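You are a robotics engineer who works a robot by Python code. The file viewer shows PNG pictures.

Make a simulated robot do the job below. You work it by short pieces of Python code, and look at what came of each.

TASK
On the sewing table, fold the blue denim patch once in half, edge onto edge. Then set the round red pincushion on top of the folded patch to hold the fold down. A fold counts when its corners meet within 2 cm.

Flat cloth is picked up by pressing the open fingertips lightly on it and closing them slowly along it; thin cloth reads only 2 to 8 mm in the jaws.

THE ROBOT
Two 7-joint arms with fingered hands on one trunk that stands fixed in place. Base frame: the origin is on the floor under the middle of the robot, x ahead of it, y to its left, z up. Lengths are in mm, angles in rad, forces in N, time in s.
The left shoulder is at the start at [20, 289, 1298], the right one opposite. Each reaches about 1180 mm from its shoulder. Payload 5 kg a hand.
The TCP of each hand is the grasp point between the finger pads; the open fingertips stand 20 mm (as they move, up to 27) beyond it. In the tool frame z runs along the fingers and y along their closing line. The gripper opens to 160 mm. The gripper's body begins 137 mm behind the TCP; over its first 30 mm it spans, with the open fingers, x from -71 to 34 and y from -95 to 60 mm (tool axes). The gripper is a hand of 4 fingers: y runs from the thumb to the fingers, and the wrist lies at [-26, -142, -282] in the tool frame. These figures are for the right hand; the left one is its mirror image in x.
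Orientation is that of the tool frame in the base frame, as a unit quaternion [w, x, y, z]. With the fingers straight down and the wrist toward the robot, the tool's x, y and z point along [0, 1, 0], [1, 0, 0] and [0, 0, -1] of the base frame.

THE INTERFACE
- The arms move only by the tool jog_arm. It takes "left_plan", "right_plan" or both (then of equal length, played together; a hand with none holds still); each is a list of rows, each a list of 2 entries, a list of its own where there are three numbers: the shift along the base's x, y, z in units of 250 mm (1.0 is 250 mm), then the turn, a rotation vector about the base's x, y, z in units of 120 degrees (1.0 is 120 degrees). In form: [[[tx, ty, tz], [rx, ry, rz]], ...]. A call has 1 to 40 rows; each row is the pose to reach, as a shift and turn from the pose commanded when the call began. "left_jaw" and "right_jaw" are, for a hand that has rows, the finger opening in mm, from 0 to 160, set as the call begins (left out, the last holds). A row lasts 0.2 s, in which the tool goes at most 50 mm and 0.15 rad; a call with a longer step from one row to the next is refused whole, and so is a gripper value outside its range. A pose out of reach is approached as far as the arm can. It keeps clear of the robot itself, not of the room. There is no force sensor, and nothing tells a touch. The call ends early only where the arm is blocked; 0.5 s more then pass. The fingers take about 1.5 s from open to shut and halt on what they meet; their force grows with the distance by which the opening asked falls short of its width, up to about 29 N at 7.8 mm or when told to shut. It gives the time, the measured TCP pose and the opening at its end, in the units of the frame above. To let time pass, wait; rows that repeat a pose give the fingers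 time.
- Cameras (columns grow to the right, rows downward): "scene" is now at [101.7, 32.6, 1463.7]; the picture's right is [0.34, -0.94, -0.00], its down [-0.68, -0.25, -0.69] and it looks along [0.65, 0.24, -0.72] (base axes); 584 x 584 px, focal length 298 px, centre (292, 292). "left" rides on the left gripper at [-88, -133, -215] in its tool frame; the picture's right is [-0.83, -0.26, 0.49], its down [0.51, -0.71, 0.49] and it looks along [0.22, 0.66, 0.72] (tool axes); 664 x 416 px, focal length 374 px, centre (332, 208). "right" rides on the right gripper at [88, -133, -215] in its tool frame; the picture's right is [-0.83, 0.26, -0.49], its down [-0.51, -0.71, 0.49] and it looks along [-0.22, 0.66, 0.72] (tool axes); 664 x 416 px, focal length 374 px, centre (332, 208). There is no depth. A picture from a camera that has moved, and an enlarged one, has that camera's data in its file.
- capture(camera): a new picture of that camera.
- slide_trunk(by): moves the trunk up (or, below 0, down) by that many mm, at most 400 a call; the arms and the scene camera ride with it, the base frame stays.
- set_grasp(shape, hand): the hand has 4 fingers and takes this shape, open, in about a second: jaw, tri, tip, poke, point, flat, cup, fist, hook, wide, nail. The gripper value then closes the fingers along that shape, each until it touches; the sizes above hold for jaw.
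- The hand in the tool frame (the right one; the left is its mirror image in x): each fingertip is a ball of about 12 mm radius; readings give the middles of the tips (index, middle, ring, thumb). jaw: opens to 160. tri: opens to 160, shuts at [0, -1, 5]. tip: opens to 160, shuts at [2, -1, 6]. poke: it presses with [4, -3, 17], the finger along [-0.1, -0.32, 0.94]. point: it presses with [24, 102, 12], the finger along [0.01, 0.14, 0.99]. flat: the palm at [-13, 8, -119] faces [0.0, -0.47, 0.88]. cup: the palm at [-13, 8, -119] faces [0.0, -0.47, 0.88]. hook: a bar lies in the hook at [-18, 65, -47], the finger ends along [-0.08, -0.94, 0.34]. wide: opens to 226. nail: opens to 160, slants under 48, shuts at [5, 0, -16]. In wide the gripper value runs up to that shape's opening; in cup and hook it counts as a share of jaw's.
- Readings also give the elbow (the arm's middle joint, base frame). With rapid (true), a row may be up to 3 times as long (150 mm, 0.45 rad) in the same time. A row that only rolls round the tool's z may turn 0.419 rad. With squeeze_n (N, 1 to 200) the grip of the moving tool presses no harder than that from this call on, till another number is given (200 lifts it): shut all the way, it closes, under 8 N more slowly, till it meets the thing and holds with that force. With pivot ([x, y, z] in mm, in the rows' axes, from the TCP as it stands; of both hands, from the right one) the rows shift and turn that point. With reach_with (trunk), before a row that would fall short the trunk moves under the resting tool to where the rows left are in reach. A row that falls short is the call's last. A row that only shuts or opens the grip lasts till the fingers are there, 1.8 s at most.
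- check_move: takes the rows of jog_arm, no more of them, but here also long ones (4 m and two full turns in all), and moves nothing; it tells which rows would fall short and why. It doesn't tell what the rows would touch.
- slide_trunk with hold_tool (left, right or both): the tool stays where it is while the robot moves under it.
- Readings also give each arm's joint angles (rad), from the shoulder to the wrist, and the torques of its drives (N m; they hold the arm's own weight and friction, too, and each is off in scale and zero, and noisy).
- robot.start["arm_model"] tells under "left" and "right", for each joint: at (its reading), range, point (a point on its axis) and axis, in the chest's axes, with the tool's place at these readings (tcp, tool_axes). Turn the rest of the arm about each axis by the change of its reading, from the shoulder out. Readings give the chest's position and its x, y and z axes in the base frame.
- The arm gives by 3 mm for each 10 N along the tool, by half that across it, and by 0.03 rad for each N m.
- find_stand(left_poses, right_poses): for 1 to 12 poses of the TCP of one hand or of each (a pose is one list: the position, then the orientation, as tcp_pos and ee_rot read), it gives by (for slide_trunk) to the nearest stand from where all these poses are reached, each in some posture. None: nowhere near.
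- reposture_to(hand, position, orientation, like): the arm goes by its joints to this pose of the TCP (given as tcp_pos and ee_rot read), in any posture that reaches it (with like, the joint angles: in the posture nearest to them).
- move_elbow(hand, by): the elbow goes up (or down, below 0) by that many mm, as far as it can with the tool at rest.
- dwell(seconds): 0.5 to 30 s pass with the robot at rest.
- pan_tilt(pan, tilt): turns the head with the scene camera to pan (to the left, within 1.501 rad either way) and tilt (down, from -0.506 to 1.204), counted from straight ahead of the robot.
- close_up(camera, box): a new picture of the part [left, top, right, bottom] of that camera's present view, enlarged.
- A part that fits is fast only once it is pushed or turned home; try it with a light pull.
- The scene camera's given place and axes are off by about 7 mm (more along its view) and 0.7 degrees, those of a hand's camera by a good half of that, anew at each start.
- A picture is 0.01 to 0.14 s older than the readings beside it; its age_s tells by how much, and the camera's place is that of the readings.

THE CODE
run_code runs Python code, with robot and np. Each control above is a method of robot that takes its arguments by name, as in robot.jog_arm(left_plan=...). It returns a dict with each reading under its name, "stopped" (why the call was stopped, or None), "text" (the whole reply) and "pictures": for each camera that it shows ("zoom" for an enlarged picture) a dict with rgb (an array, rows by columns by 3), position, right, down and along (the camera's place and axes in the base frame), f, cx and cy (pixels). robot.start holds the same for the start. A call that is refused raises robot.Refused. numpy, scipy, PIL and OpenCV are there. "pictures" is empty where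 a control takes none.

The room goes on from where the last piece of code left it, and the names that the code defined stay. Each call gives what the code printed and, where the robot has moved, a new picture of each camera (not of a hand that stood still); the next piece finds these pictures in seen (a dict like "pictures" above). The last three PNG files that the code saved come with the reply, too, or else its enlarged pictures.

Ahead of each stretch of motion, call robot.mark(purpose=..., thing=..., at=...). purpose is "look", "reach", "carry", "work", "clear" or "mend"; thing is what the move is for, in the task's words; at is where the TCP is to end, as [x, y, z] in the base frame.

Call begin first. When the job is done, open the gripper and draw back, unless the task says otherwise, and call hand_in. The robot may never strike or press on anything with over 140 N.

Request:
begin()

```text
The code runs in /workdir/runs/start0.
time: 0.0
left_tcp_pos: [643.7, 564.8, 1037.2]
left_ee_rot: [-0.001, 0.707, 0.707, -0.001]
left_width: 159.5
left_shape: jaw
left_fingertips: [[-11.2, 91.4, 4.9], [18.9, 91.8, 5.4], [47.3, 92.7, 0.3], [-0.1, -92.7, 3.5]]
left_joint angles: [2.381, 0.017, -0.737, 1.894, -1.443, 0.728, 1.243]
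left_joint torques: [38.09, -12.02, -8.07, -14.52, 2.4, 1.65, 0.2]
left_elbow: [344.6, 319.8, 1601.7]
right_tcp_pos: [596.4, -64.2, 973.3]
right_ee_rot: [0.0, 0.707, 0.708, 0.0]
right_width: 159.6
right_shape: jaw
right_fingertips: [[11.7, 91.2, 5.1], [-18.9, 91.6, 6.1], [-47.4, 92.9, -0.3], [-0.7, -93.1, 3.0]]
right_joint angles: [2.313, 0.175, 0.658, 2.152, 1.051, 0.796, -0.99]
right_joint torques: [36.91, 3.85, 13.12, -8.13, -1.9, 1.77, 0.42]
right_elbow: [367.1, -346.0, 1577.8]
trunk travel left (down, up): [-300.0, 390.0]
chest position: [8.9, 2.7, 1297.8]
chest axes: [[1.0, 0.0, -0.0074], [0.0, 1.0, -0.002], [0.0074, 0.002, 1.0]]
head pan, tilt: [0.351, 0.799]
at 0 s; pictures: scene, right, left
```

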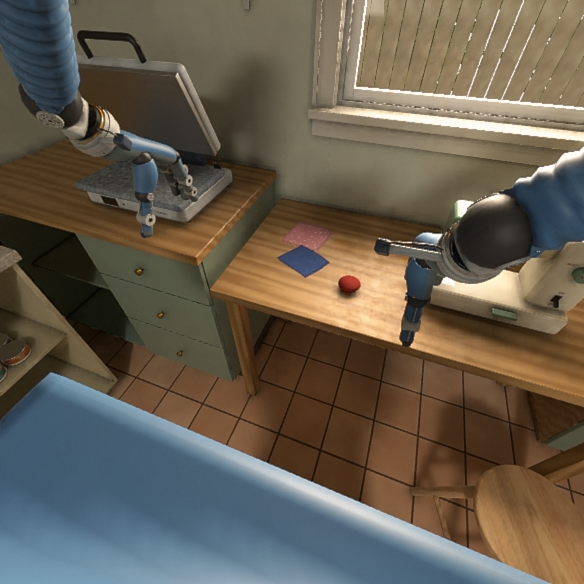

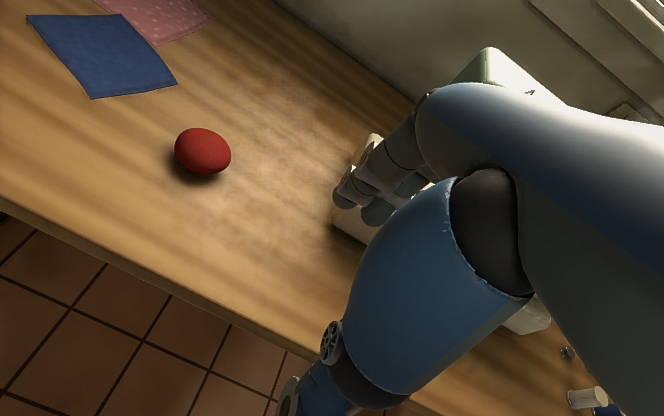

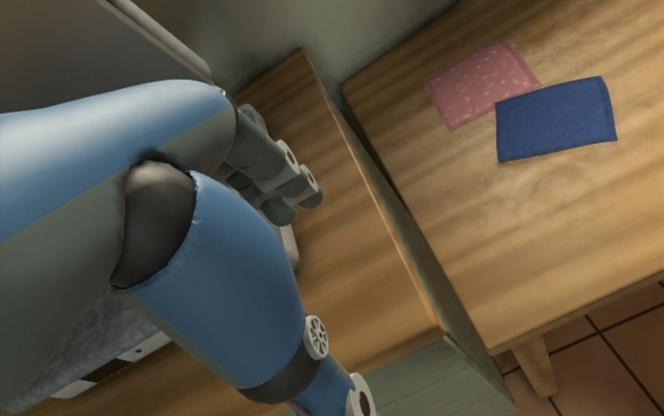

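```python
import numpy as np, json
from PIL import Image
S=robot.start
print(S.keys())
for k,p in S['pictures'].items():
    print(k,{a:(np.round(b,4).tolist() if a!='rgb' else b.shape) for a,b in p.items()})
print(S['arm_model'])
z1=robot.close_up(camera='scene',box=[265,205,375,315])
z2=robot.close_up(camera='left',box=[410,20,640,180])
z3=robot.close_up(camera='right',box=[10,0,250,190])
for z in (z1,z2,z3):
    print({a:(np.round(b,4).tolist() if a!='rgb' else b.shape) for a,b in z['pictures']['zoom'].items()})
```

```text
dict_keys(['stopped', 'text', 'time', 'left_tcp_pos', 'left_ee_rot', 'left_width', 'left_shape', 'left_fingertips', 'left_joint angles', 'left_joint torques', 'left_elbow', 'right_tcp_pos', 'right_ee_rot', 'right_width', 'right_shape', 'right_fingertips', 'right_joint angles', 'right_joint torques', 'right_elbow', 'trunk travel left (down, up)', 'chest position', 'chest axes', 'head pan, tilt', 'pictures', 'arm_model'])
scene {'position': [101.7, 32.6, 1463.7], 'right': [0.3443, -0.9389, -0.0007], 'down': [-0.6787, -0.2484, -0.6911], 'along': [0.6487, 0.2384, -0.7227], 'f': 297.7, 'cx': 292.0, 'cy': 292.0, 'age_s': 0.027, 'rgb': (584, 584, 3)}
right {'position': [463.0, 24.2, 1188.0], 'right': [0.2594, -0.8346, 0.4859], 'down': [-0.7099, -0.5059, -0.4899], 'along': [0.6547, -0.2178, -0.7238], 'f': 374.4, 'cx': 332.0, 'cy': 208.0, 'age_s': 0.033, 'rgb': (416, 664, 3)}
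left {'position': [511.1, 477.9, 1252.6], 'right': [-0.2584, -0.8357, -0.4846], 'down': [-0.7107, 0.5043, -0.4906], 'along': [0.6543, 0.2177, -0.7243], 'f': 374.4, 'cx': 332.0, 'cy': 208.0, 'age_s': 0.031, 'rgb': (416, 664, 3)}
{'left': {'at': [2.3808, 0.01815, -0.73618, 1.89386, -1.44426, 0.72833, 1.24233], 'range': [[-1.15192, 2.96706], [-0.40143, 2.56563], [-2.56563, 2.56563], [0.03491, 2.51327], [-2.86234, 2.86234], [-2.00713, 2.00713], [-3.00197, 3.00197]], 'point': [[10.4, 205.7, 1.4], [10.4, 286.5, 1.6], [102.2, 288.7, 99.4], [334.7, 317.3, 309.9], [401.0, 408.8, 233.2], [481.7, 586.2, 31.2], [515.4, 586.4, -12.2]], 'axis': [[0.0, -1.0, -0.002], [-0.7294, -0.0014, 0.6841], [-0.684, -0.0168, -0.7293], [-0.499, 0.74, 0.451], [-0.2874, -0.6323, 0.7195], [-0.748, -0.3209, -0.5809], [-0.6127, -0.0024, 0.7903]], 'slides': [False, False, False, False, False, False, False], 'tcp': [628.0, 560.7, -248.8], 'tool_axes': [[-0.0001, 1.0, 0.003], [0.9999, 0.0001, 0.0137], [0.0137, 0.003, -0.9999]]}, 'right': {'at': [2.31204, 0.17488, 0.65712, 2.15251, 1.05034, 0.79604, -0.9896], 'range': [[-1.15192, 2.96706], [-0.40143, 2.56563], [-2.56563, 2.56563], [0.03491, 2.51327], [-2.86234, 2.86234], [-2.00713, 2.00713], [-3.00197, 3.00197]], 'point': [[10.4, -210.8, 0.6], [10.4, -291.7, 0.4], [107.2, -315.2, 90.3], [354.4, -349.2, 282.5], [402.7, -263.5, 187.7], [436.1, -95.2, -34.4], [469.8, -95.1, -77.9]], 'axis': [[0.0, -1.0, -0.002], [0.6806, 0.0015, -0.7326], [0.7215, -0.1753, 0.6699], [-0.3149, 0.7786, 0.5428], [0.1188, 0.5997, -0.7913], [-0.6604, -0.5474, -0.514], [0.6129, 0.0025, -0.7901]], 'slides': [False, False, False, False, False, False, False], 'tcp': [582.4, -67.9, -314.3], 'tool_axes': [[-0.0001, 1.0, 0.0031], [0.9999, 0.0, 0.014], [0.014, 0.0031, -0.9999]]}}
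{'position': [101.7, 32.6, 1463.7], 'right': [0.3443, -0.9389, -0.0007], 'down': [-0.6787, -0.2484, -0.6911], 'along': [0.6487, 0.2384, -0.7227], 'f': 1580.5, 'cx': 143.3, 'cy': 461.9, 'age_s': 0.027, 'rgb': (584, 584, 3)}
{'position': [511.1, 477.9, 1252.6], 'right': [-0.2584, -0.8357, -0.4846], 'down': [-0.7107, 0.5043, -0.4906], 'along': [0.6543, 0.2177, -0.7243], 'f': 973.4, 'cx': -169.8, 'cy': 488.8, 'age_s': 0.031, 'rgb': (416, 664, 3)}
{'position': [463.0, 24.2, 1188.0], 'right': [0.2594, -0.8346, 0.4859], 'down': [-0.7099, -0.5059, -0.4899], 'along': [0.6547, -0.2178, -0.7238], 'f': 819.7, 'cx': 726.9, 'cy': 455.4, 'age_s': 0.033, 'rgb': (416, 664, 3)}
at 0 s; pictures: 002_zoom.png, 003_zoom.png, 004_zoom.png
```

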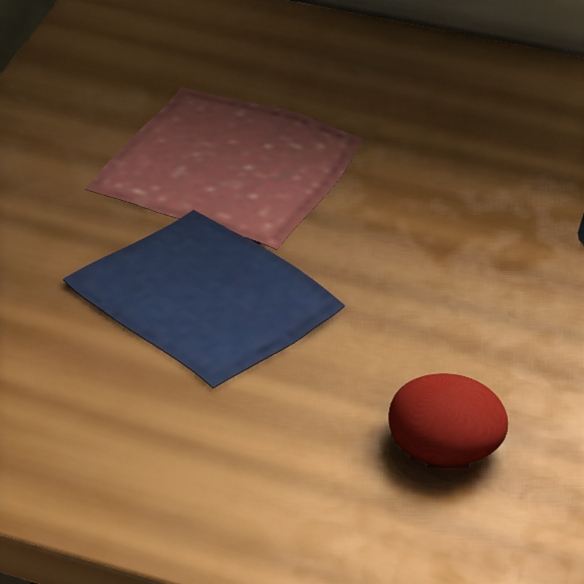

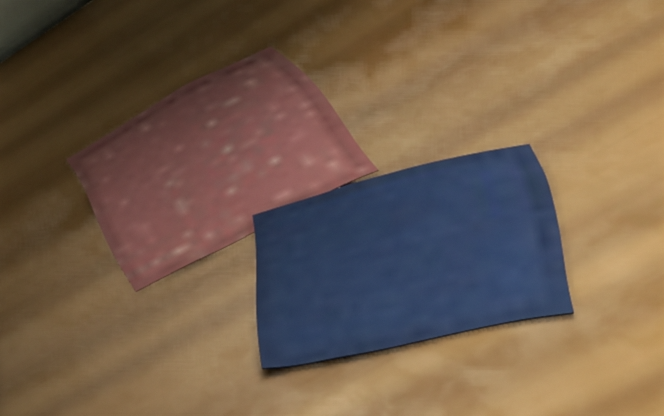

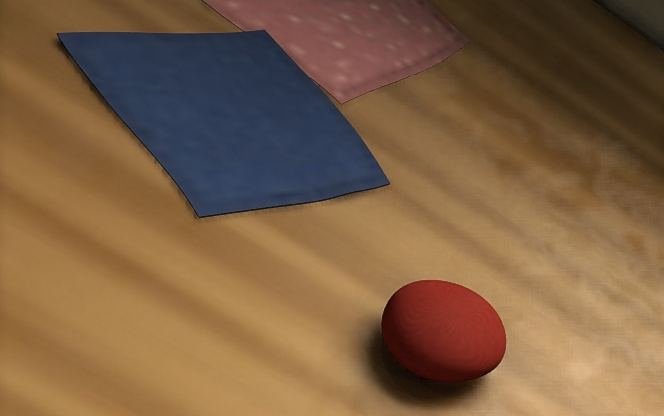

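```python
def ray(p,u,v):
    d=np.array(p['along'])+np.array(p['right'])*(u-p['cx'])/p['f']+np.array(p['down'])*(v-p['cy'])/p['f']
    return np.array(p['position'],float),d/np.linalg.norm(d)
def tri(obs):
    A=np.zeros((3,3));b=np.zeros(3);rs=[]
    for p,u,v in obs:
        o,d=ray(p,u,v);M=np.eye(3)-np.outer(d,d);A+=M;b+=M@o;rs.append((o,M))
    x=np.linalg.solve(A,b)
    return x,[round(float(np.linalg.norm(M@(x-o))),1) for o,M in rs]
def onz(p,u,v,z):
    o,d=ray(p,u,v);return o+d*(z-o[2])/d[2]
def proj(p,X):
    r=np.array(X)-np.array(p['position']);a=r@np.array(p['along'])
    return np.array([p['cx']+p['f']*(r@np.array(p['right']))/a,p['cy']+p['f']*(r@np.array(p['down']))/a])
ps,pl,pr=[z['pictures']['zoom'] for z in (z1,z2,z3)]
pts={'A':[(63,281),(262,368),(57,33)],'B':[(194,210),(254,215),(265,30)],'C':[(345,306),(529,144),(389,184)],'D':[(213,387),(573,313),(199,217)],
'pinkD':[(277,249),(378,170),(341,103)],'pinkC':[(364,139),(274,46),(471,42)]}
np.set_printoptions(precision=1,suppress=True)
P={}
for k,v in pts.items():
    x,e=tri([(p,*uv) for p,uv in zip((ps,pl,pr),v)]);P[k]=x
    x2,e2=tri([(p,*uv) for p,uv in zip((pl,pr),v[1:])])
    print(k,x,e,x2,e2)
for a,b in ('AB','BC','CD','DA','AC','BD'): print(a,b,np.linalg.norm(P[a]-P[b]))
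print(tri([(ps,448,420),(pr,444,331)]))
print('pinkA',tri([(ps,86,189),(pl,136,291)]),'pinkB',tri([(ps,181,88),(pl,67,160)]))
```

```text
A [844.  363.1 785.2] [3.4, 1.0, 4.4] [843.8 363.4 782.8] [2.6, 2.6]
B [948.8 307.6 782.1] [4.6, 0.4, 4.5] [948.2 307.9 779.5] [2.2, 2.2]
C [889.5 182.4 779.5] [4.1, 0.9, 4.8] [888.8 182.8 777.4] [2.7, 2.7]
D [784.2 238.2 781.7] [3.8, 1.0, 4.7] [784.  238.2 778.8] [2.7, 2.7]
pinkD [930.2 241.4 780. ] [4.4, 0.4, 4.3] [929.5 241.8 777.7] [2.1, 2.1]
pinkC [1077.8  219.   778.1] [5.2, 1.1, 4.0] [1076.1  219.7  776.2] [1.5, 1.5]
A B 118.70938326607374
B C 138.5100306222818
C D 119.18984617577513
D A 138.44755990332982
A C 186.41852766012923
B D 178.60002408679895
(array([753. ,  88.5, 836.8]), [1.2, 1.2])
pinkA (array([947.4, 387.9, 783.6]), [2.4, 2.4]) pinkB (array([1096.2,  367.9,  780.1]), [2.8, 2.8])
at 0 s; pictures: none, as the robot has not moved
```

```python
z4=robot.close_up(camera='left',box=[485,65,635,170])
z5=robot.close_up(camera='right',box=[20,5,185,108])
z6=robot.close_up(camera='right',box=[145,115,255,190])
for z in (z4,z5,z6):
    print({a:(np.round(b,4).tolist() if a!='rgb' else b.shape) for a,b in z['pictures']['zoom'].items()})
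s0=S['pictures']['scene'];l0=S['pictures']['left'];r0=S['pictures']['right']
print('table corner',tri([(s0,211,290),(l0,489,349)]))
print('table far corner',tri([(s0,281,198),(l0,341,85)]))
print('cab corner',tri([(s0,197,256),(l0,443,329)]))
print('cab far corner',tri([(s0,276,171),(l0,301,48)]))
for zc in (795,800,805): print(onz(ps,448,420,zc),onz(pr,444,331,zc))
```

```text
{'position': [511.1, 477.9, 1252.6], 'right': [-0.2584, -0.8357, -0.4846], 'down': [-0.7107, 0.5043, -0.4906], 'along': [0.6543, 0.2177, -0.7243], 'f': 1483.2, 'cx': -571.3, 'cy': 566.6, 'age_s': 0.031, 'rgb': (416, 664, 3)}
{'position': [463.0, 24.2, 1188.0], 'right': [0.2594, -0.8346, 0.4859], 'down': [-0.7099, -0.5059, -0.4899], 'along': [0.6547, -0.2178, -0.7238], 'f': 1506.5, 'cx': 1255.6, 'cy': 817.7, 'age_s': 0.033, 'rgb': (416, 664, 3)}
{'position': [463.0, 24.2, 1188.0], 'right': [0.2594, -0.8346, 0.4859], 'down': [-0.7099, -0.5059, -0.4899], 'along': [0.6547, -0.2178, -0.7238], 'f': 2076.5, 'cx': 1064.2, 'cy': 515.8, 'age_s': 0.033, 'rgb': (416, 664, 3)}
table corner (array([628.9, 501.1, 786. ]), [1.3, 1.3])
table far corner (array([1236.8,  503.5,  785. ]), [4.6, 4.6])
cab corner (array([627.4, 518.7, 919.1]), [3.9, 3.9])
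cab far corner (array([1261.9,  532.5,  893.4]), [4.1, 4.1])
[797.5  93.3 795. ] [786.6  94.9 795. ]
[792.3  92.9 800. ] [782.5  94.  800. ]
[787.1  92.4 805. ] [778.4  93.1 805. ]
at 0 s; pictures: 005_zoom.png, 006_zoom.png, 007_zoom.png
```

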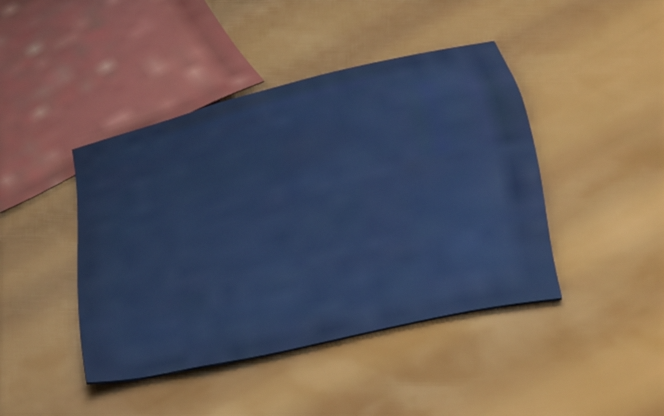

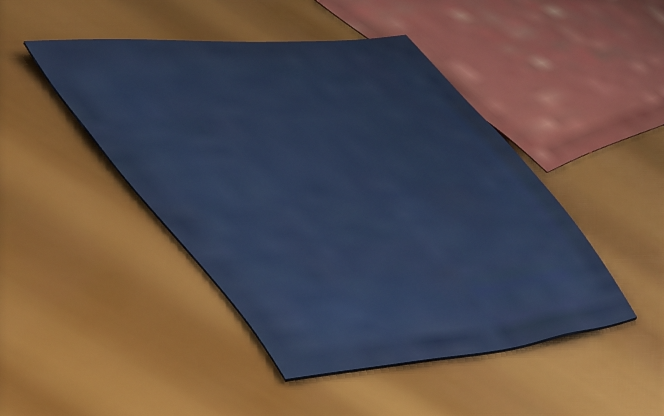

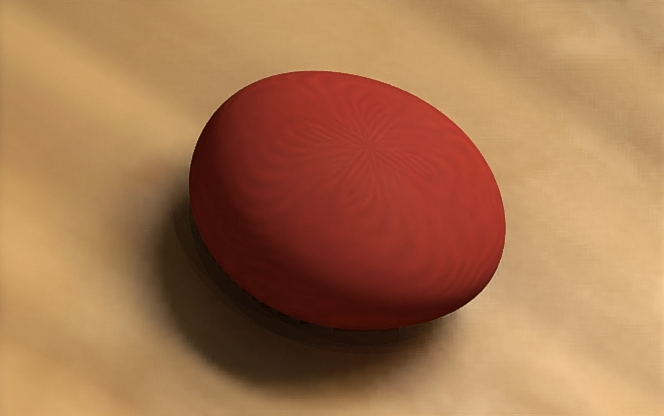

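```python
def save(img,name,gamma=1.0,scale=1):
    a=(255*(np.asarray(img)/255.)**gamma).astype(np.uint8)
    im=Image.fromarray(a)
    if scale!=1: im=im.resize((int(im.width*scale),int(im.height*scale)),Image.BICUBIC)
    im.save(name)
save(z6['pictures']['zoom']['rgb'],'a.png',0.45,1.4)
z7=robot.close_up(camera='scene',box=[325,262,375,312])
save(z7['pictures']['zoom']['rgb'],'b.png',0.5,1.2)
save(s0['rgb'],'c.png',0.7,2)
```

```text
at 0 s; pictures: a.png, b.png, c.png
```

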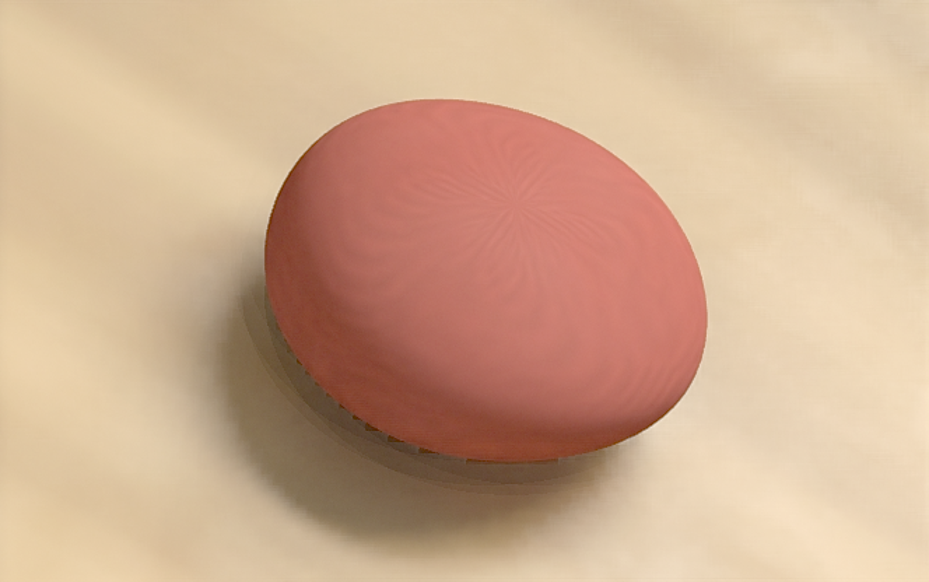

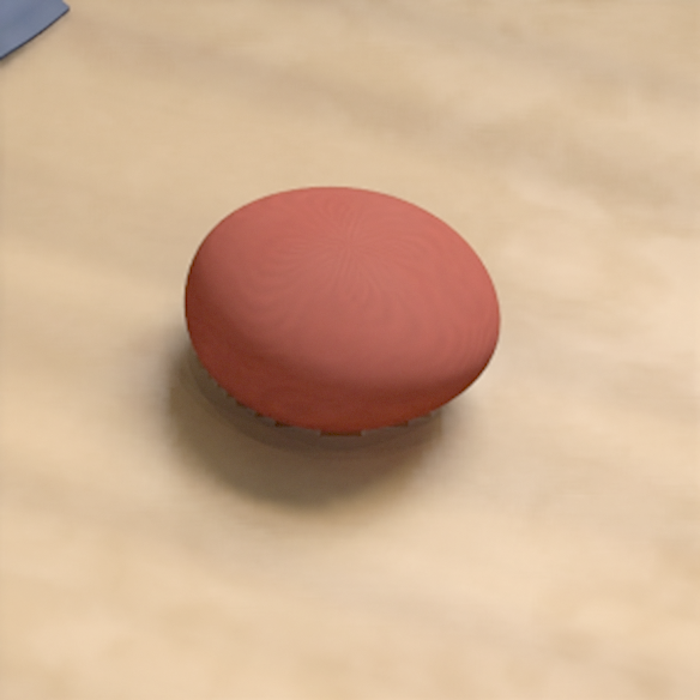

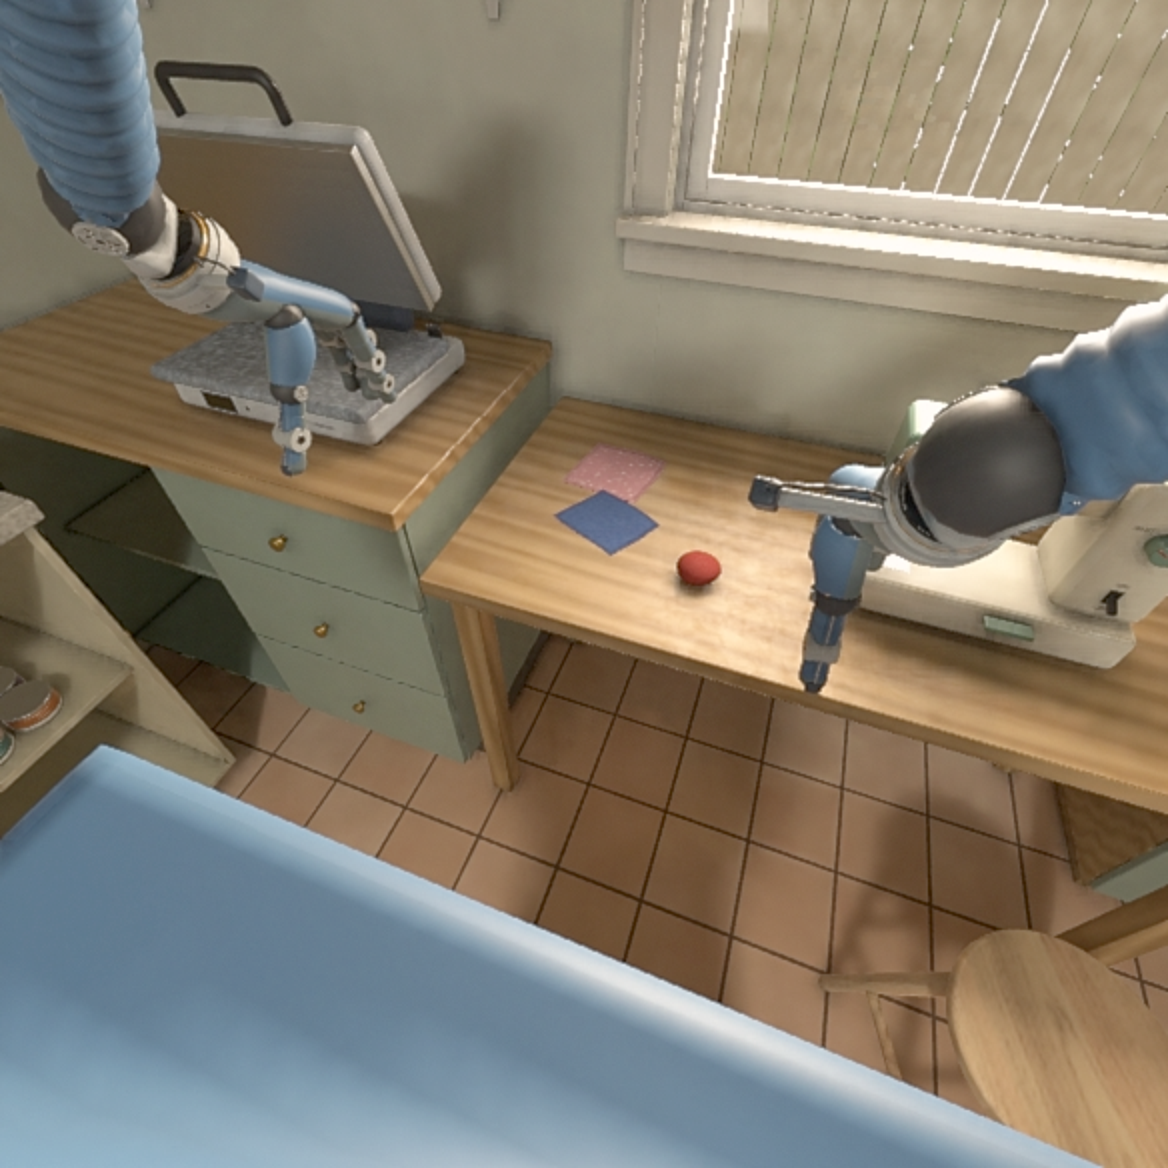

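```python
from scipy.spatial.transform import Rotation as Ro
def q2R(q): return Ro.from_quat([q[1],q[2],q[3],q[0]])
def R2q(R):
    q=R.as_quat();return [float(q[3]),float(q[0]),float(q[1]),float(q[2])]
def Rdown(yaw,lean=0,roll=0):
    # lean>0: the hand leans to its wrist (thumb) side
    c,s=np.cos(np.radians(yaw)),np.sin(np.radians(yaw))
    R=Ro.from_matrix(np.array([[-s,c,0],[c,s,0],[0,0,-1.]]).T)
    return R*Ro.from_rotvec([-np.radians(lean),0,0])*Ro.from_rotvec([0,np.radians(roll),0])
cmd={h:[np.array(S[h+'_tcp_pos'],float),q2R(S[h+'_ee_rot'])] for h in('left','right')}
def rows(h,poses):
    p0,R0=cmd[h]
    return [[((np.array(p)-p0)/250).tolist(),((R*R0.inv()).as_rotvec()/np.radians(120)).tolist()] for p,R in poses]
print(Rdown(0,20).apply([0,0,1])*100)
mAB=(P['A']+P['B'])/2;mDC=(P['D']+P['C'])/2
u=(mAB-mDC);u[2]=0;u/=np.linalg.norm(u);yaw=np.degrees(np.arctan2(u[1],u[0]));print(mAB,mDC,yaw)
g=mAB-22*u;g[2]=797;e=mDC+15*u;e[2]=805;m=(g+e)/2;m[2]=835
for lean in (0,30):
  poses=[(g+[0,0,70],Rdown(63)),(g,Rdown(63)),(m,Rdown(63,lean/2)),(e,Rdown(63,lean)),(e+[0,0,80],Rdown(63,lean))]
  print(robot.check_move(left_plan=rows('left',poses))['text'])
  print(robot.find_stand(left_poses=[list(map(float,p))+R2q(R) for p,R in poses])['text'])
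```

```text
[ 34.2   0.  -94. ]
[896.4 335.3 783.7] [836.9 210.3 780.6] 64.54539025650195
every row is in reach
left fingertips at the last pose, as now bent (base frame): [[893.0, 299.0, 881.0], [866.0, 313.0, 880.0], [841.0, 327.0, 886.0], [799.0, 140.0, 883.0]]
by: -200.0
left hand would fall short: row 5 (row 5: the arm would meet the other arm; short by 50.0 mm and 0.0 rad; another posture of the arm reaches the last pose; with reach_with the robot looks for a place from which the rows are in reach)
left fingertips at the last pose, as now bent (base frame): [[888.0, 290.0, 927.0], [862.0, 305.0, 927.0], [835.0, 316.0, 933.0], [806.0, 152.0, 837.0]]
by: -200.0
at 0 s; pictures: scene
```

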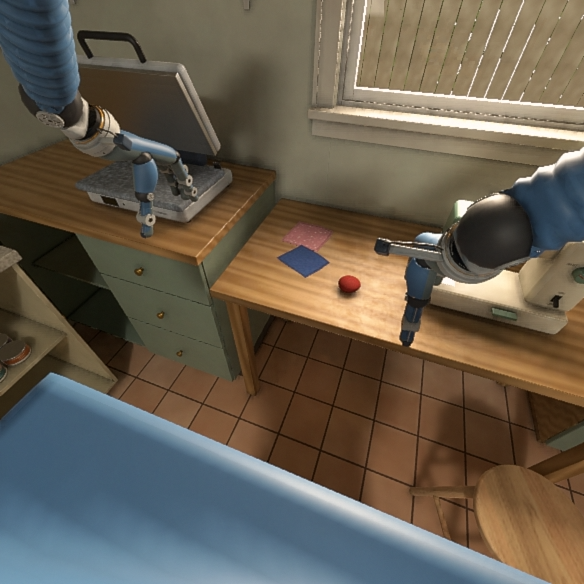

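```python
import cv2
def bluemask(rgb):
    a=cv2.GaussianBlur(rgb.astype(np.float32),(0,0),0.8)
    m=((a[...,2]-a[...,0])>2).astype(np.uint8)
    n,lab,st,_=cv2.connectedComponentsWithStats(m)
    return lab,st
def outline(p,seed=None):
    lab,st=bluemask(p['rgb'])
    k=1+np.argmax(st[1:,4]) if seed is None else lab[seed[1],seed[0]]
    c=max(cv2.findContours((lab==k).astype(np.uint8),cv2.RETR_EXTERNAL,cv2.CHAIN_APPROX_NONE)[0],key=len)[:,0,:]
    return c.astype(float)+0.5
L4,R5=z4['pictures']['zoom'],z5['pictures']['zoom']
import matplotlib
matplotlib.use('Agg')
import matplotlib.pyplot as plt
fig,ax=plt.subplots(figsize=(9,9))
for p,c in((L4,'r'),(R5,'g'),(ps,'b')):
    o=outline(p);X=np.array([onz(p,a,b,778) for a,b in o]);ax.plot(-X[:,1],X[:,0],c,lw=.7)
ax.set_aspect('equal');ax.grid();fig.savefig('a.png',dpi=100)
```

```text
Traceback (most recent call last):
  File "code6", line 14, in <module>
    import matplotlib
ModuleNotFoundError: No module named 'matplotlib'
at 0 s; pictures: none, as the robot has not moved
```

```python
def topview(p,z,c=(866,273),half=120,s=3.5):
    n=int(2*half*s);j,i=np.meshgrid(np.arange(n),np.arange(n))
    X=np.stack([c[0]+half-i/s,c[1]+half-j/s,np.full(i.shape,z,float)],-1)-np.array(p['position'])
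    a=X@np.array(p['along'])
    uu=p['cx']+p['f']*(X@np.array(p['right']))/a-0.5;vv=p['cy']+p['f']*(X@np.array(p['down']))/a-0.5
    return cv2.remap(p['rgb'],uu.astype(np.float32),vv.astype(np.float32),cv2.INTER_LINEAR)
def totop(X,c=(866,273),half=120,s=3.5):
    X=np.atleast_2d(X);return np.stack([(c[1]+half-X[:,1])*s,(c[0]+half-X[:,0])*s],-1)
im=topview(L4,778).copy()
for p,c in((L4,(255,0,0)),(R5,(0,255,0)),(ps,(0,255,255))):
    o=outline(p);X=np.array([onz(p,a,b,778) for a,b in o])
    cv2.polylines(im,[totop(X).round().astype(np.int32)],True,c,1)
save(im,'a.png',0.7)
```

```text
at 0 s; pictures: a.png
```

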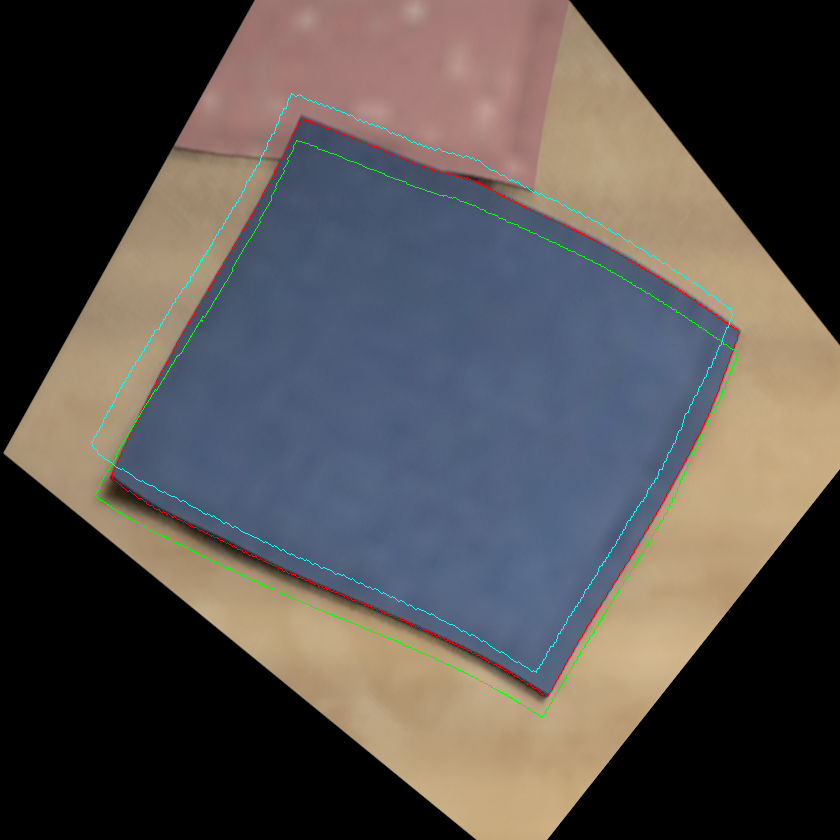

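```python
from scipy.spatial.transform import Slerp
from scipy.interpolate import PchipInterpolator
LOG=[]
def go(h,poses,jaw=None,**kw):
    a={h+'_plan':rows(h,poses)}
    if jaw is not None:a[h+'_jaw']=jaw
    r=robot.jog_arm(**a,**kw)
    cmd[h]=[np.array(poses[-1][0],float),poses[-1][1]]
    LOG.append(r)
    if r['stopped']:print('STOPPED',r['stopped'],r['text'])
    return r
def bez(ctrl,R0,R1,n,ease=True):
    ctrl=[np.array(c,float) for c in ctrl];sl=Slerp([0,1],Ro.concatenate([R0,R1]));out=[]
    for k in range(1,n+1):
        t=k/n
        if ease:t=0.5*t+0.5*(3*t*t-2*t**3)
        c=ctrl
        while len(c)>1:c=[(1-t)*a+t*b for a,b in zip(c[:-1],c[1:])]
        out.append((c[0],sl(t)))
    return out
def steps(h,poses):
    pp=[tuple(cmd[h])]+list(poses)
    return max(np.linalg.norm(a[0]-b[0]) for a,b in zip(pp,pp[1:])),max((a[1]*b[1].inv()).magnitude() for a,b in zip(pp,pp[1:]))
def tips(r,h='left'):
    return np.array(r[h+'_tcp_pos'])+q2R(r[h+'_ee_rot']).apply(np.array(r[h+'_fingertips']))
def show(r,h='left'):
    print('t',r['time'],'tcp',r[h+'_tcp_pos'],'cmd',cmd[h][0],'w',r[h+'_width'],'tips',r[h+'_fingertips'],'tq',r[h+'_joint torques'])
Rg=Rdown(63.5)
hov=np.array([886,315,890.])
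path=bez([cmd['left'][0],[760,400,1040],[886,315,980],hov],cmd['left'][1],Rg,13)
print(steps('left',path),robot.check_move(left_plan=rows('left',path))['text'])
robot.mark(purpose='reach',thing='blue denim patch',at=[886,315,797])
r=go('left',path,jaw=26);show(r);print(tips(r));print(r['text'])
```

```text
(np.float64(43.900640718551585), 0.10643997358987553) every row is in reach
left fingertips at the last pose, as now bent (base frame): [[935.0, 390.0, 886.0], [908.0, 405.0, 885.0], [883.0, 418.0, 891.0], [843.0, 231.0, 888.0]]
t 4.0 tcp [885.2, 315.1, 889.9] cmd [886. 315. 890.] w 25.0 tips [[-9.9, 25.2, 6.8], [19.7, 26.1, 5.4], [47.8, 25.9, 0.0], [-0.7, -26.7, 5.1]] tq [53.94, -0.33, -1.56, -18.19, -2.67, -0.43, 0.15]
[[905.3 333.2 883.1]
 [879.2 347.2 884.5]
 [854.  359.6 890. ]
 [873.9 290.9 884.8]]
time: 4.0
left_tcp_pos: [885.2, 315.1, 889.9]
left_ee_rot: [-0.001, 0.229, 0.973, 0.0]
left_width: 25.0
left_shape: jaw
left_fingertips: [[-9.9, 25.2, 6.8], [19.7, 26.1, 5.4], [47.8, 25.9, 0.0], [-0.7, -26.7, 5.1]]
left_joint angles: [1.911, -0.103, 0.052, 1.028, -0.885, -0.848, 1.82]
left_joint torques: [53.94, -0.33, -1.56, -18.19, -2.67, -0.43, 0.15]
left_elbow: [449.6, 242.6, 1416.2]
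right_tcp_pos: [596.5, -64.6, 973.4]
right_ee_rot: [0.0, 0.707, 0.708, -0.001]
right_width: 159.6
right_shape: jaw
right_fingertips: [[11.7, 91.2, 5.1], [-18.9, 91.6, 6.1], [-47.4, 92.9, -0.3], [-0.7, -93.1, 3.0]]
right_joint angles: [2.313, 0.171, 0.66, 2.155, 1.052, 0.799, -0.986]
right_joint torques: [38.07, 4.09, 12.61, -8.53, -1.77, 1.65, 0.33]
right_elbow: [364.3, -346.2, 1577.8]
left joints allow a turn about the tool's z of: [1.222, -0.349]
trunk travel left (down, up): [-300.0, 390.0]
chest position: [11.5, 0.7, 1298.2]
chest axes: [[1.0, -0.0001, -0.0089], [0.0001, 1.0, -0.0005], [0.0089, 0.0005, 1.0]]
head pan, tilt: [0.351, 0.799]
at 4 s; pictures: scene, left
```

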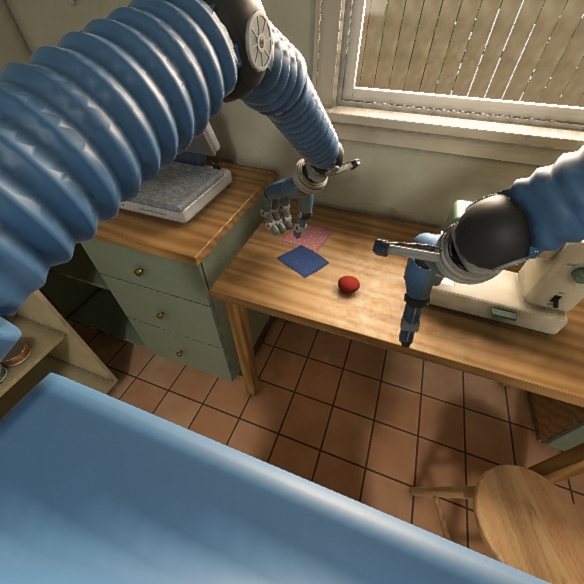

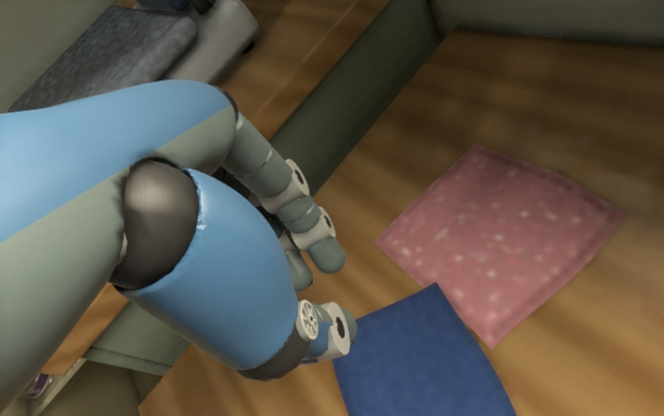

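```python
l1=seen['left'];s1=seen['scene'];rA=r
def cu(cam,box):
    return robot.close_up(camera=cam,box=box)['pictures']['zoom']
L6=cu('left',[270,200,560,416]);S6=cu('scene',[255,185,355,285]);L7=cu('left',[350,120,650,360])
def mark(p,Xs,name,gamma=0.7,sc=1.5,rad=None):
    im=(255*(p['rgb']/255.)**gamma).astype(np.uint8)
    im=cv2.resize(im,None,fx=sc,fy=sc,interpolation=cv2.INTER_CUBIC)
    for X in Xs:
        uv=proj(p,X)*sc;c=tuple(int(round(t)) for t in uv)
        cv2.drawMarker(im,c,(255,255,0),cv2.MARKER_CROSS,7,1)
        if rad:
            d=(np.array(X)-np.array(p['position']))@np.array(p['along'])
            cv2.circle(im,c,int(rad*p['f']/d*sc),(0,255,0),1)
    Image.fromarray(im).save(name)
mark(L6,tips(r),'a.png',rad=12);mark(S6,tips(r),'b.png',rad=12);mark(L7,[],'c.png')
for p in (L6,S6,L7):print({a:(np.round(b,4).tolist() if a!='rgb' else b.shape) for a,b in p.items()})
```

```text
{'position': [905.0, 155.3, 1104.8], 'right': [0.6305, -0.6025, -0.4893], 'down': [-0.7703, -0.4077, -0.4905], 'along': [0.096, 0.6861, -0.7211], 'f': 721.0, 'cx': 172.1, 'cy': 15.4, 'age_s': 0.046, 'rgb': (416, 664, 3)}
{'position': [104.0, 30.4, 1464.7], 'right': [0.3442, -0.9389, -0.0026], 'down': [-0.6798, -0.2473, -0.6905], 'along': [0.6476, 0.2395, -0.7233], 'f': 1738.5, 'cx': 216.1, 'cy': 624.9, 'age_s': 0.042, 'rgb': (584, 584, 3)}
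{'position': [905.0, 155.3, 1104.8], 'right': [0.6305, -0.6025, -0.4893], 'down': [-0.7703, -0.4077, -0.4905], 'along': [0.096, 0.6861, -0.7211], 'f': 648.9, 'cx': 88.5, 'cy': 152.5, 'age_s': 0.046, 'rgb': (416, 664, 3)}
at 4 s; pictures: a.png, b.png, c.png
```

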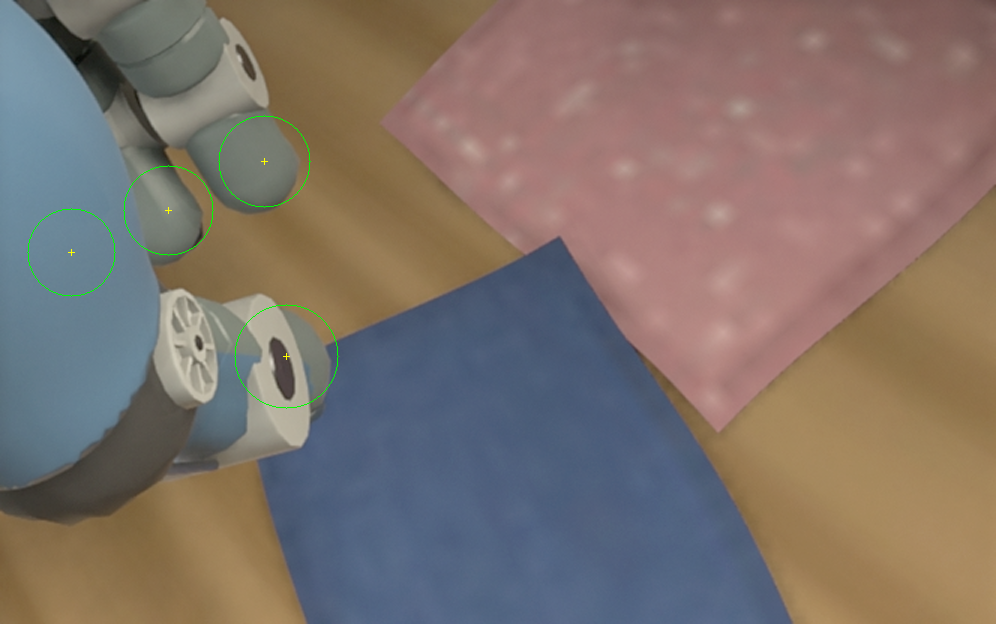

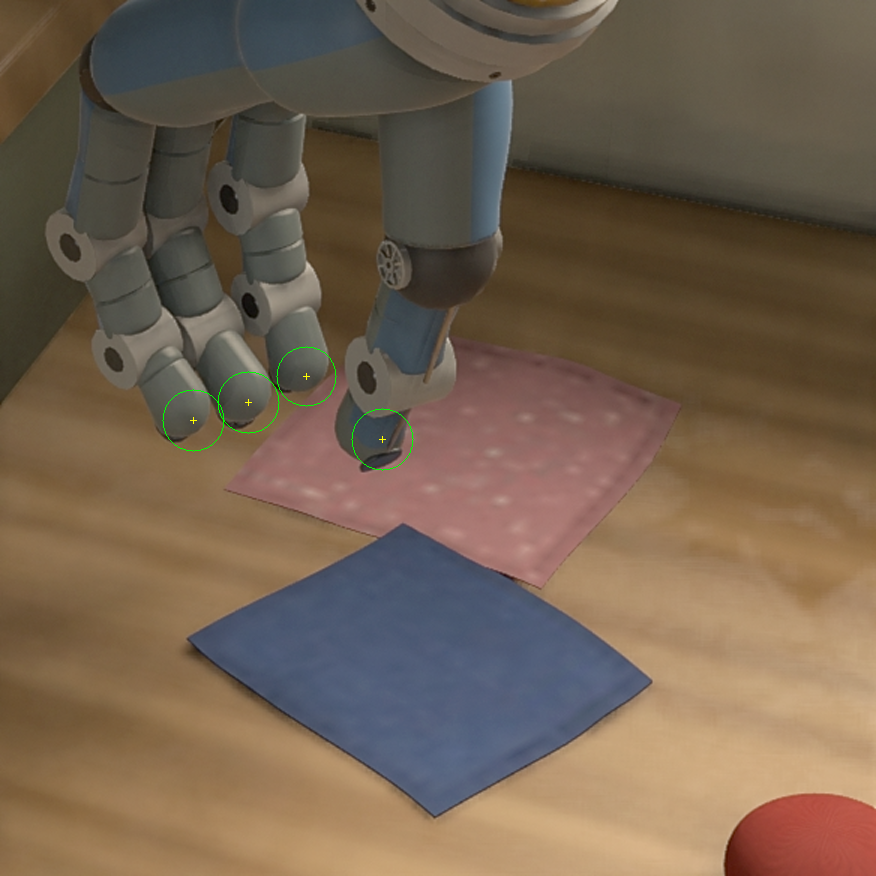

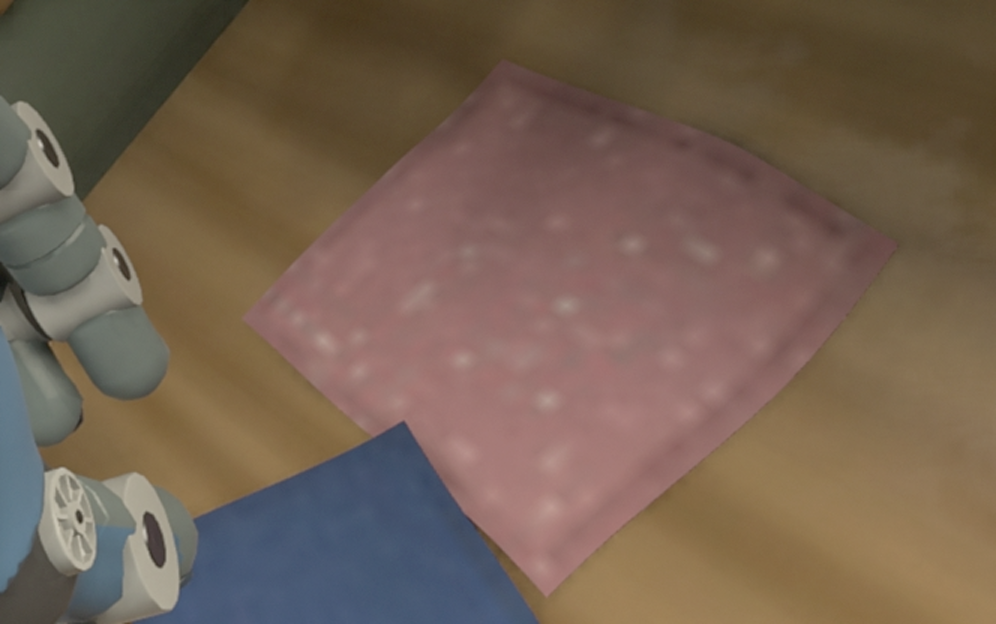

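```python
from scipy.optimize import least_squares
OBS=[] # (camname,pic,point,u,v)
def add(cam,p,d,sc=1.0):
    for k,(a,b) in d.items():OBS.append((cam,p,k,a/sc,b/sc))
add('s',ps,dict(A=(63,281),B=(194,210),C=(345,306),D=(213,387),pD=(277,249),pC=(364,139),pA=(86,189),pB=(181,88)))
add('l',pl,dict(pD=(378,170),pC=(274,46),pA=(136,291),pB=(67,160)))
add('l',L4,dict(A=(86,383),B=(73,149),C=(495,41),D=(561,298),pD=(264,81)))
add('r',pr,dict(pD=(341,103),pC=(471,42)))
add('r',R5,dict(A=(24,42),B=(407,35),C=(636,318),D=(285,379),pD=(547,172)))
add('l',L7,dict(pA=(243,319),pB=(504,60),pC=(898,244),pD=(548,597),B=(404,421)),1.5)
add('s',S6,dict(A=(187,639),B=(403,523),C=(652,682),D=(435,817),pA=(224,490),pC=(682,405),pD=(541,588)),1.5)
T=tips(rA)
KN=[('l',L6,T[0],256/1.5,168/1.5,1.2),('s',S6,T[0],302/1.5,365/1.5,2.0),('s',S6,T[1],242/1.5,397/1.5,2.0),('s',S6,T[2],185/1.5,413/1.5,2.0)]
def corr(p,e):
    M=np.array([p['right'],p['down'],p['along']]).T
    M2=M@Ro.from_rotvec(np.radians(e[3:])).as_matrix()
    q=dict(p);q['position']=np.array(p['position'])+M@e[:3];q['right'],q['down'],q['along']=M2.T;return q
def BA():
    names=sorted({o[2] for o in OBS})
    x0=np.concatenate([np.zeros(18)]+[tri([(o[1],o[3],o[4]) for o in OBS if o[2]==n])[0] for n in names])
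    def f(x):
        E={'s':x[:6],'l':x[6:12],'r':x[12:18]};X={n:x[18+3*i:21+3*i] for i,n in enumerate(names)};res=[]
        for c,p,k,a,b in OBS:
            q=corr(p,E[c]);d=(X[k]-q['position'])@q['along']
            res+=list((proj(q,X[k])-[a,b])*d/p['f']/0.7)
        for c,p,Xk,a,b,sg in KN:
            q=corr(p,E[c]);d=(Xk-q['position'])@q['along']
            res+=list((proj(q,Xk)-[a,b])*d/p['f']/sg)
        res+=list(x[:6]/[4,4,7,.45,.45,.45])+list(x[6:12]/[2.3,2.3,4,.25,.25,.25])+list(x[12:18]/[2.3,2.3,4,.25,.25,.25])
        return np.array(res)
    s=least_squares(f,x0);x=s.x;sd=np.sqrt(np.diag(np.linalg.inv(s.jac.T@s.jac)))
    E={'s':x[:6],'l':x[6:12],'r':x[12:18]};X={n:x[18+3*i:21+3*i] for i,n in enumerate(names)}
    print('rms',np.sqrt(np.mean(s.fun**2)));print({k:np.round(v,2).tolist() for k,v in E.items()})
    for i,n in enumerate(names):print(n,X[n],sd[18+3*i:21+3*i])
    return E,X
E,X=BA()
```

```text
rms 0.5122855807462476
{'s': [0.95, -0.16, 4.65, -0.16, 0.11, 0.07], 'l': [0.64, -0.36, 1.57, 0.43, 0.29, 0.19], 'r': [2.39, -1.95, 1.96, 0.04, 0.19, 0.26]}
A [845.7 359.1 785.8] [1.1 1.  1.5]
B [948.8 302.9 784.1] [0.9 0.9 1.5]
C [888.5 178.2 782.1] [1.2 1.1 1.7]
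D [785.1 234.5 782.9] [1.1 1.1 1.6]
pA [946.8 383.  782.8] [0.9 0.9 1.4]
pB [1093.7  362.1  780.8] [1.2 1.  1.7]
pC [1075.1  214.2  781.6] [1.4 1.1 1.9]
pD [929.5 236.6 782. ] [0.9 1.  1.5]
at 4 s; pictures: none, as the robot has not moved
```

```python
mAB=(X['A']+X['B'])/2;mDC=(X['D']+X['C'])/2
YAW=62.5;Rg=Rdown(YAW);n=np.array([np.cos(np.radians(YAW)),np.sin(np.radians(YAW)),0]);tx=np.array([-n[1],n[0],0])
g=mAB-24*n-1*tx;g[2]=803;print(g)
path=bez([cmd['left'][0],[g[0],g[1],850],g],cmd['left'][1],Rg,5)
robot.mark(purpose='reach',thing='blue denim patch',at=[float(g[0]),float(g[1]),797])
r=go('left',path);show(r);print(tips(r));r803=r
def cu(cam,box):
    return corr(robot.close_up(camera=cam,box=box)['pictures']['zoom'],E[cam[0]])
Lz=cu('left',[240,180,500,380]);Sz=cu('scene',[262,215,337,290]);Rz=cu('right',[0,0,190,120])
def foot(r):
    T=tips(r);F=T.copy();F[:,2]=781;return F
mark(Lz,foot(r),'a.png');mark(Sz,foot(r),'b.png');mark(Rz,foot(r),'c.png')
```

```text
[887.1 309.2 803. ]
t 6.3 tcp [885.0, 309.4, 803.8] cmd [887.1 309.2 803. ] w 25.0 tips [[-9.9, 25.2, 6.8], [19.7, 26.1, 5.4], [47.8, 25.9, 0.0], [-0.7, -26.7, 5.1]] tq [55.04, -1.66, -1.85, -19.55, -2.44, -0.82, 0.26]
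[[905.4 327.3 797.1]
 [879.5 341.7 798.6]
 [854.4 354.3 804. ]
 [873.4 285.4 798.5]]
at 6 s; pictures: scene, left, a.png, b.png, c.png
```

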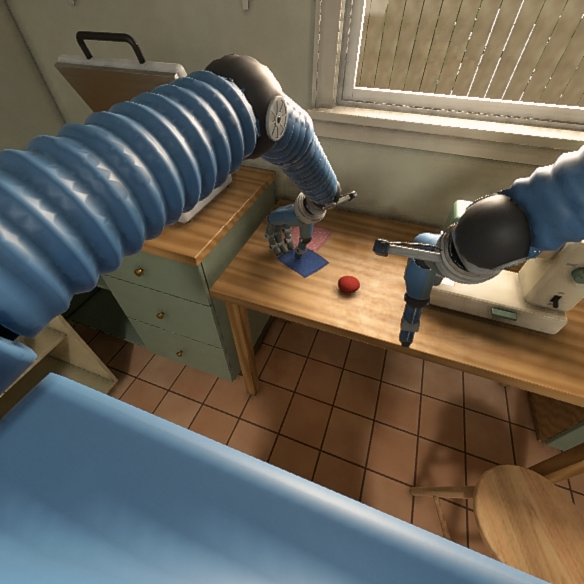

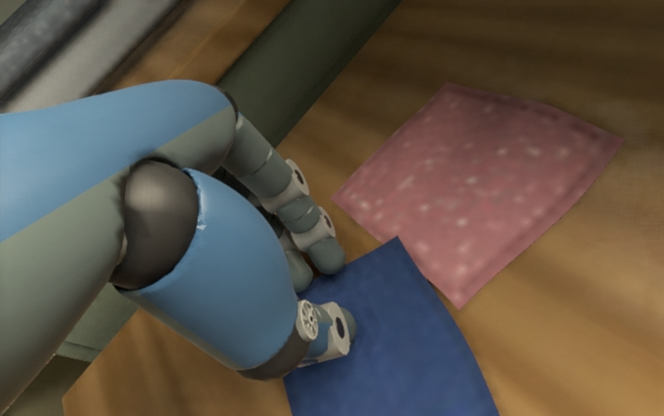

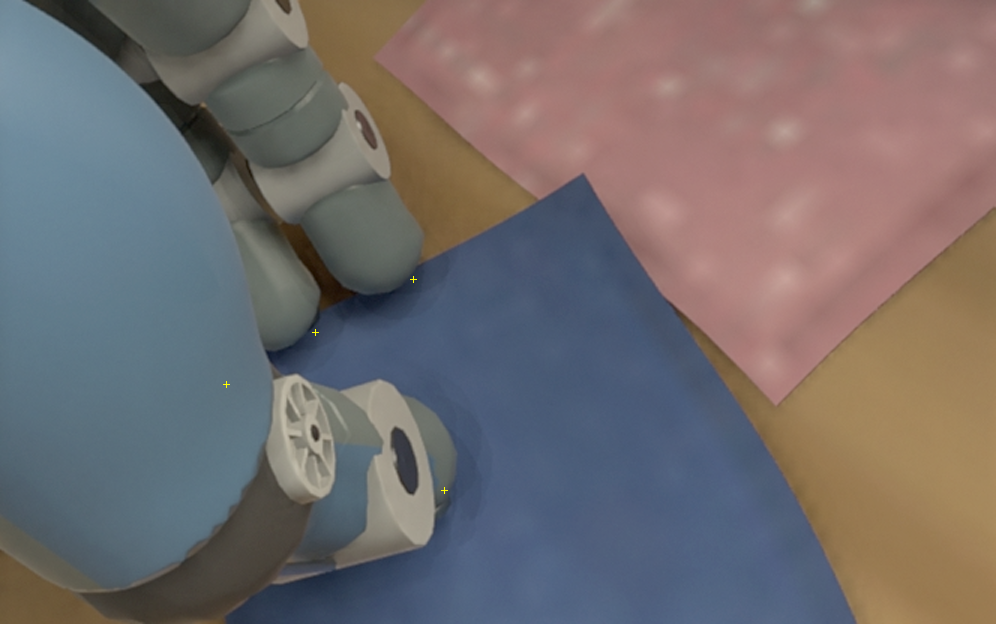

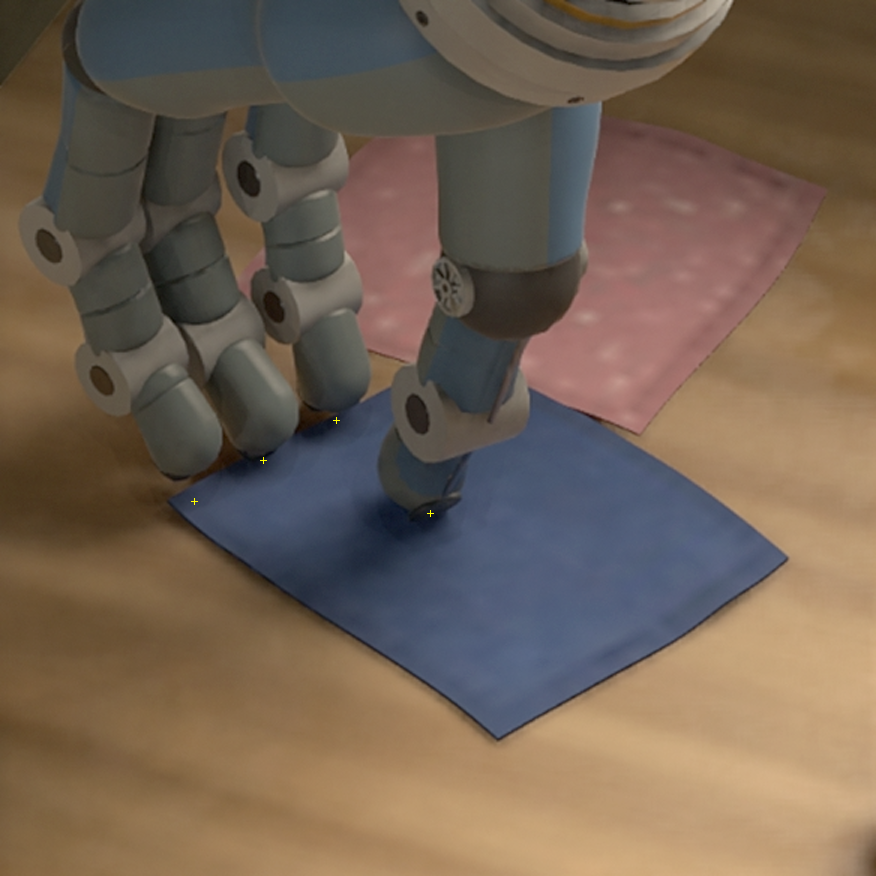

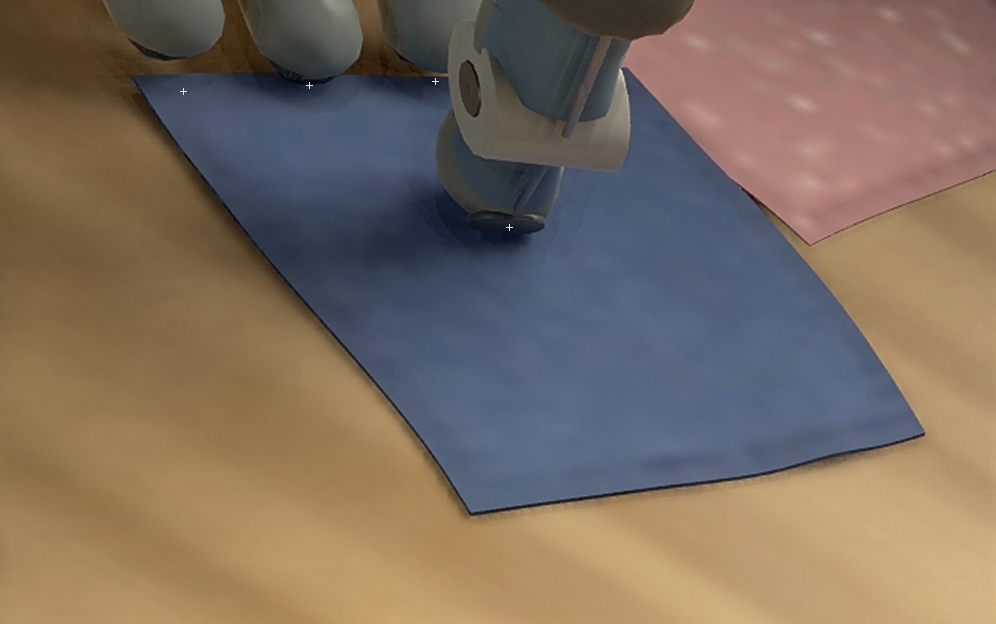

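```python
g2=g+2.5*n;g2[2]=797
r=go('left',[(np.array([g2[0],g2[1],799.5]),Rg),(g2,Rg)]);show(r);print(tips(r),r['left_ee_rot'],R2q(Rg))
def three(r=None,lb=[240,180,500,380],sb=[262,215,337,290],rb=[0,0,190,120],pts=[]):
    global Lz,Sz,Rz
    Lz=cu('left',lb);Sz=cu('scene',sb);Rz=cu('right',rb)
    mark(Lz,pts,'a.png');mark(Sz,pts,'b.png');mark(Rz,pts,'c.png')
three(pts=foot(r))
```

```text
t 7.2 tcp [887.8, 311.2, 801.4] cmd [888.2 311.4 797. ] w 25.1 tips [[-9.9, 25.2, 6.8], [19.7, 26.1, 5.4], [47.8, 25.9, 0.0], [1.0, -26.8, 5.1]] tq [50.12, 0.44, -1.36, -15.71, -2.18, -0.64, 0.12]
[[908.2 329.  794.6]
 [882.3 343.5 796.1]
 [857.3 356.2 801.6]
 [874.6 287.9 796.3]] [-0.001, 0.237, 0.972, 0.001] [0.0, 0.23768589232617307, 0.9713420698132615, 0.0]
at 7 s; pictures: scene, a.png, b.png, c.png
```

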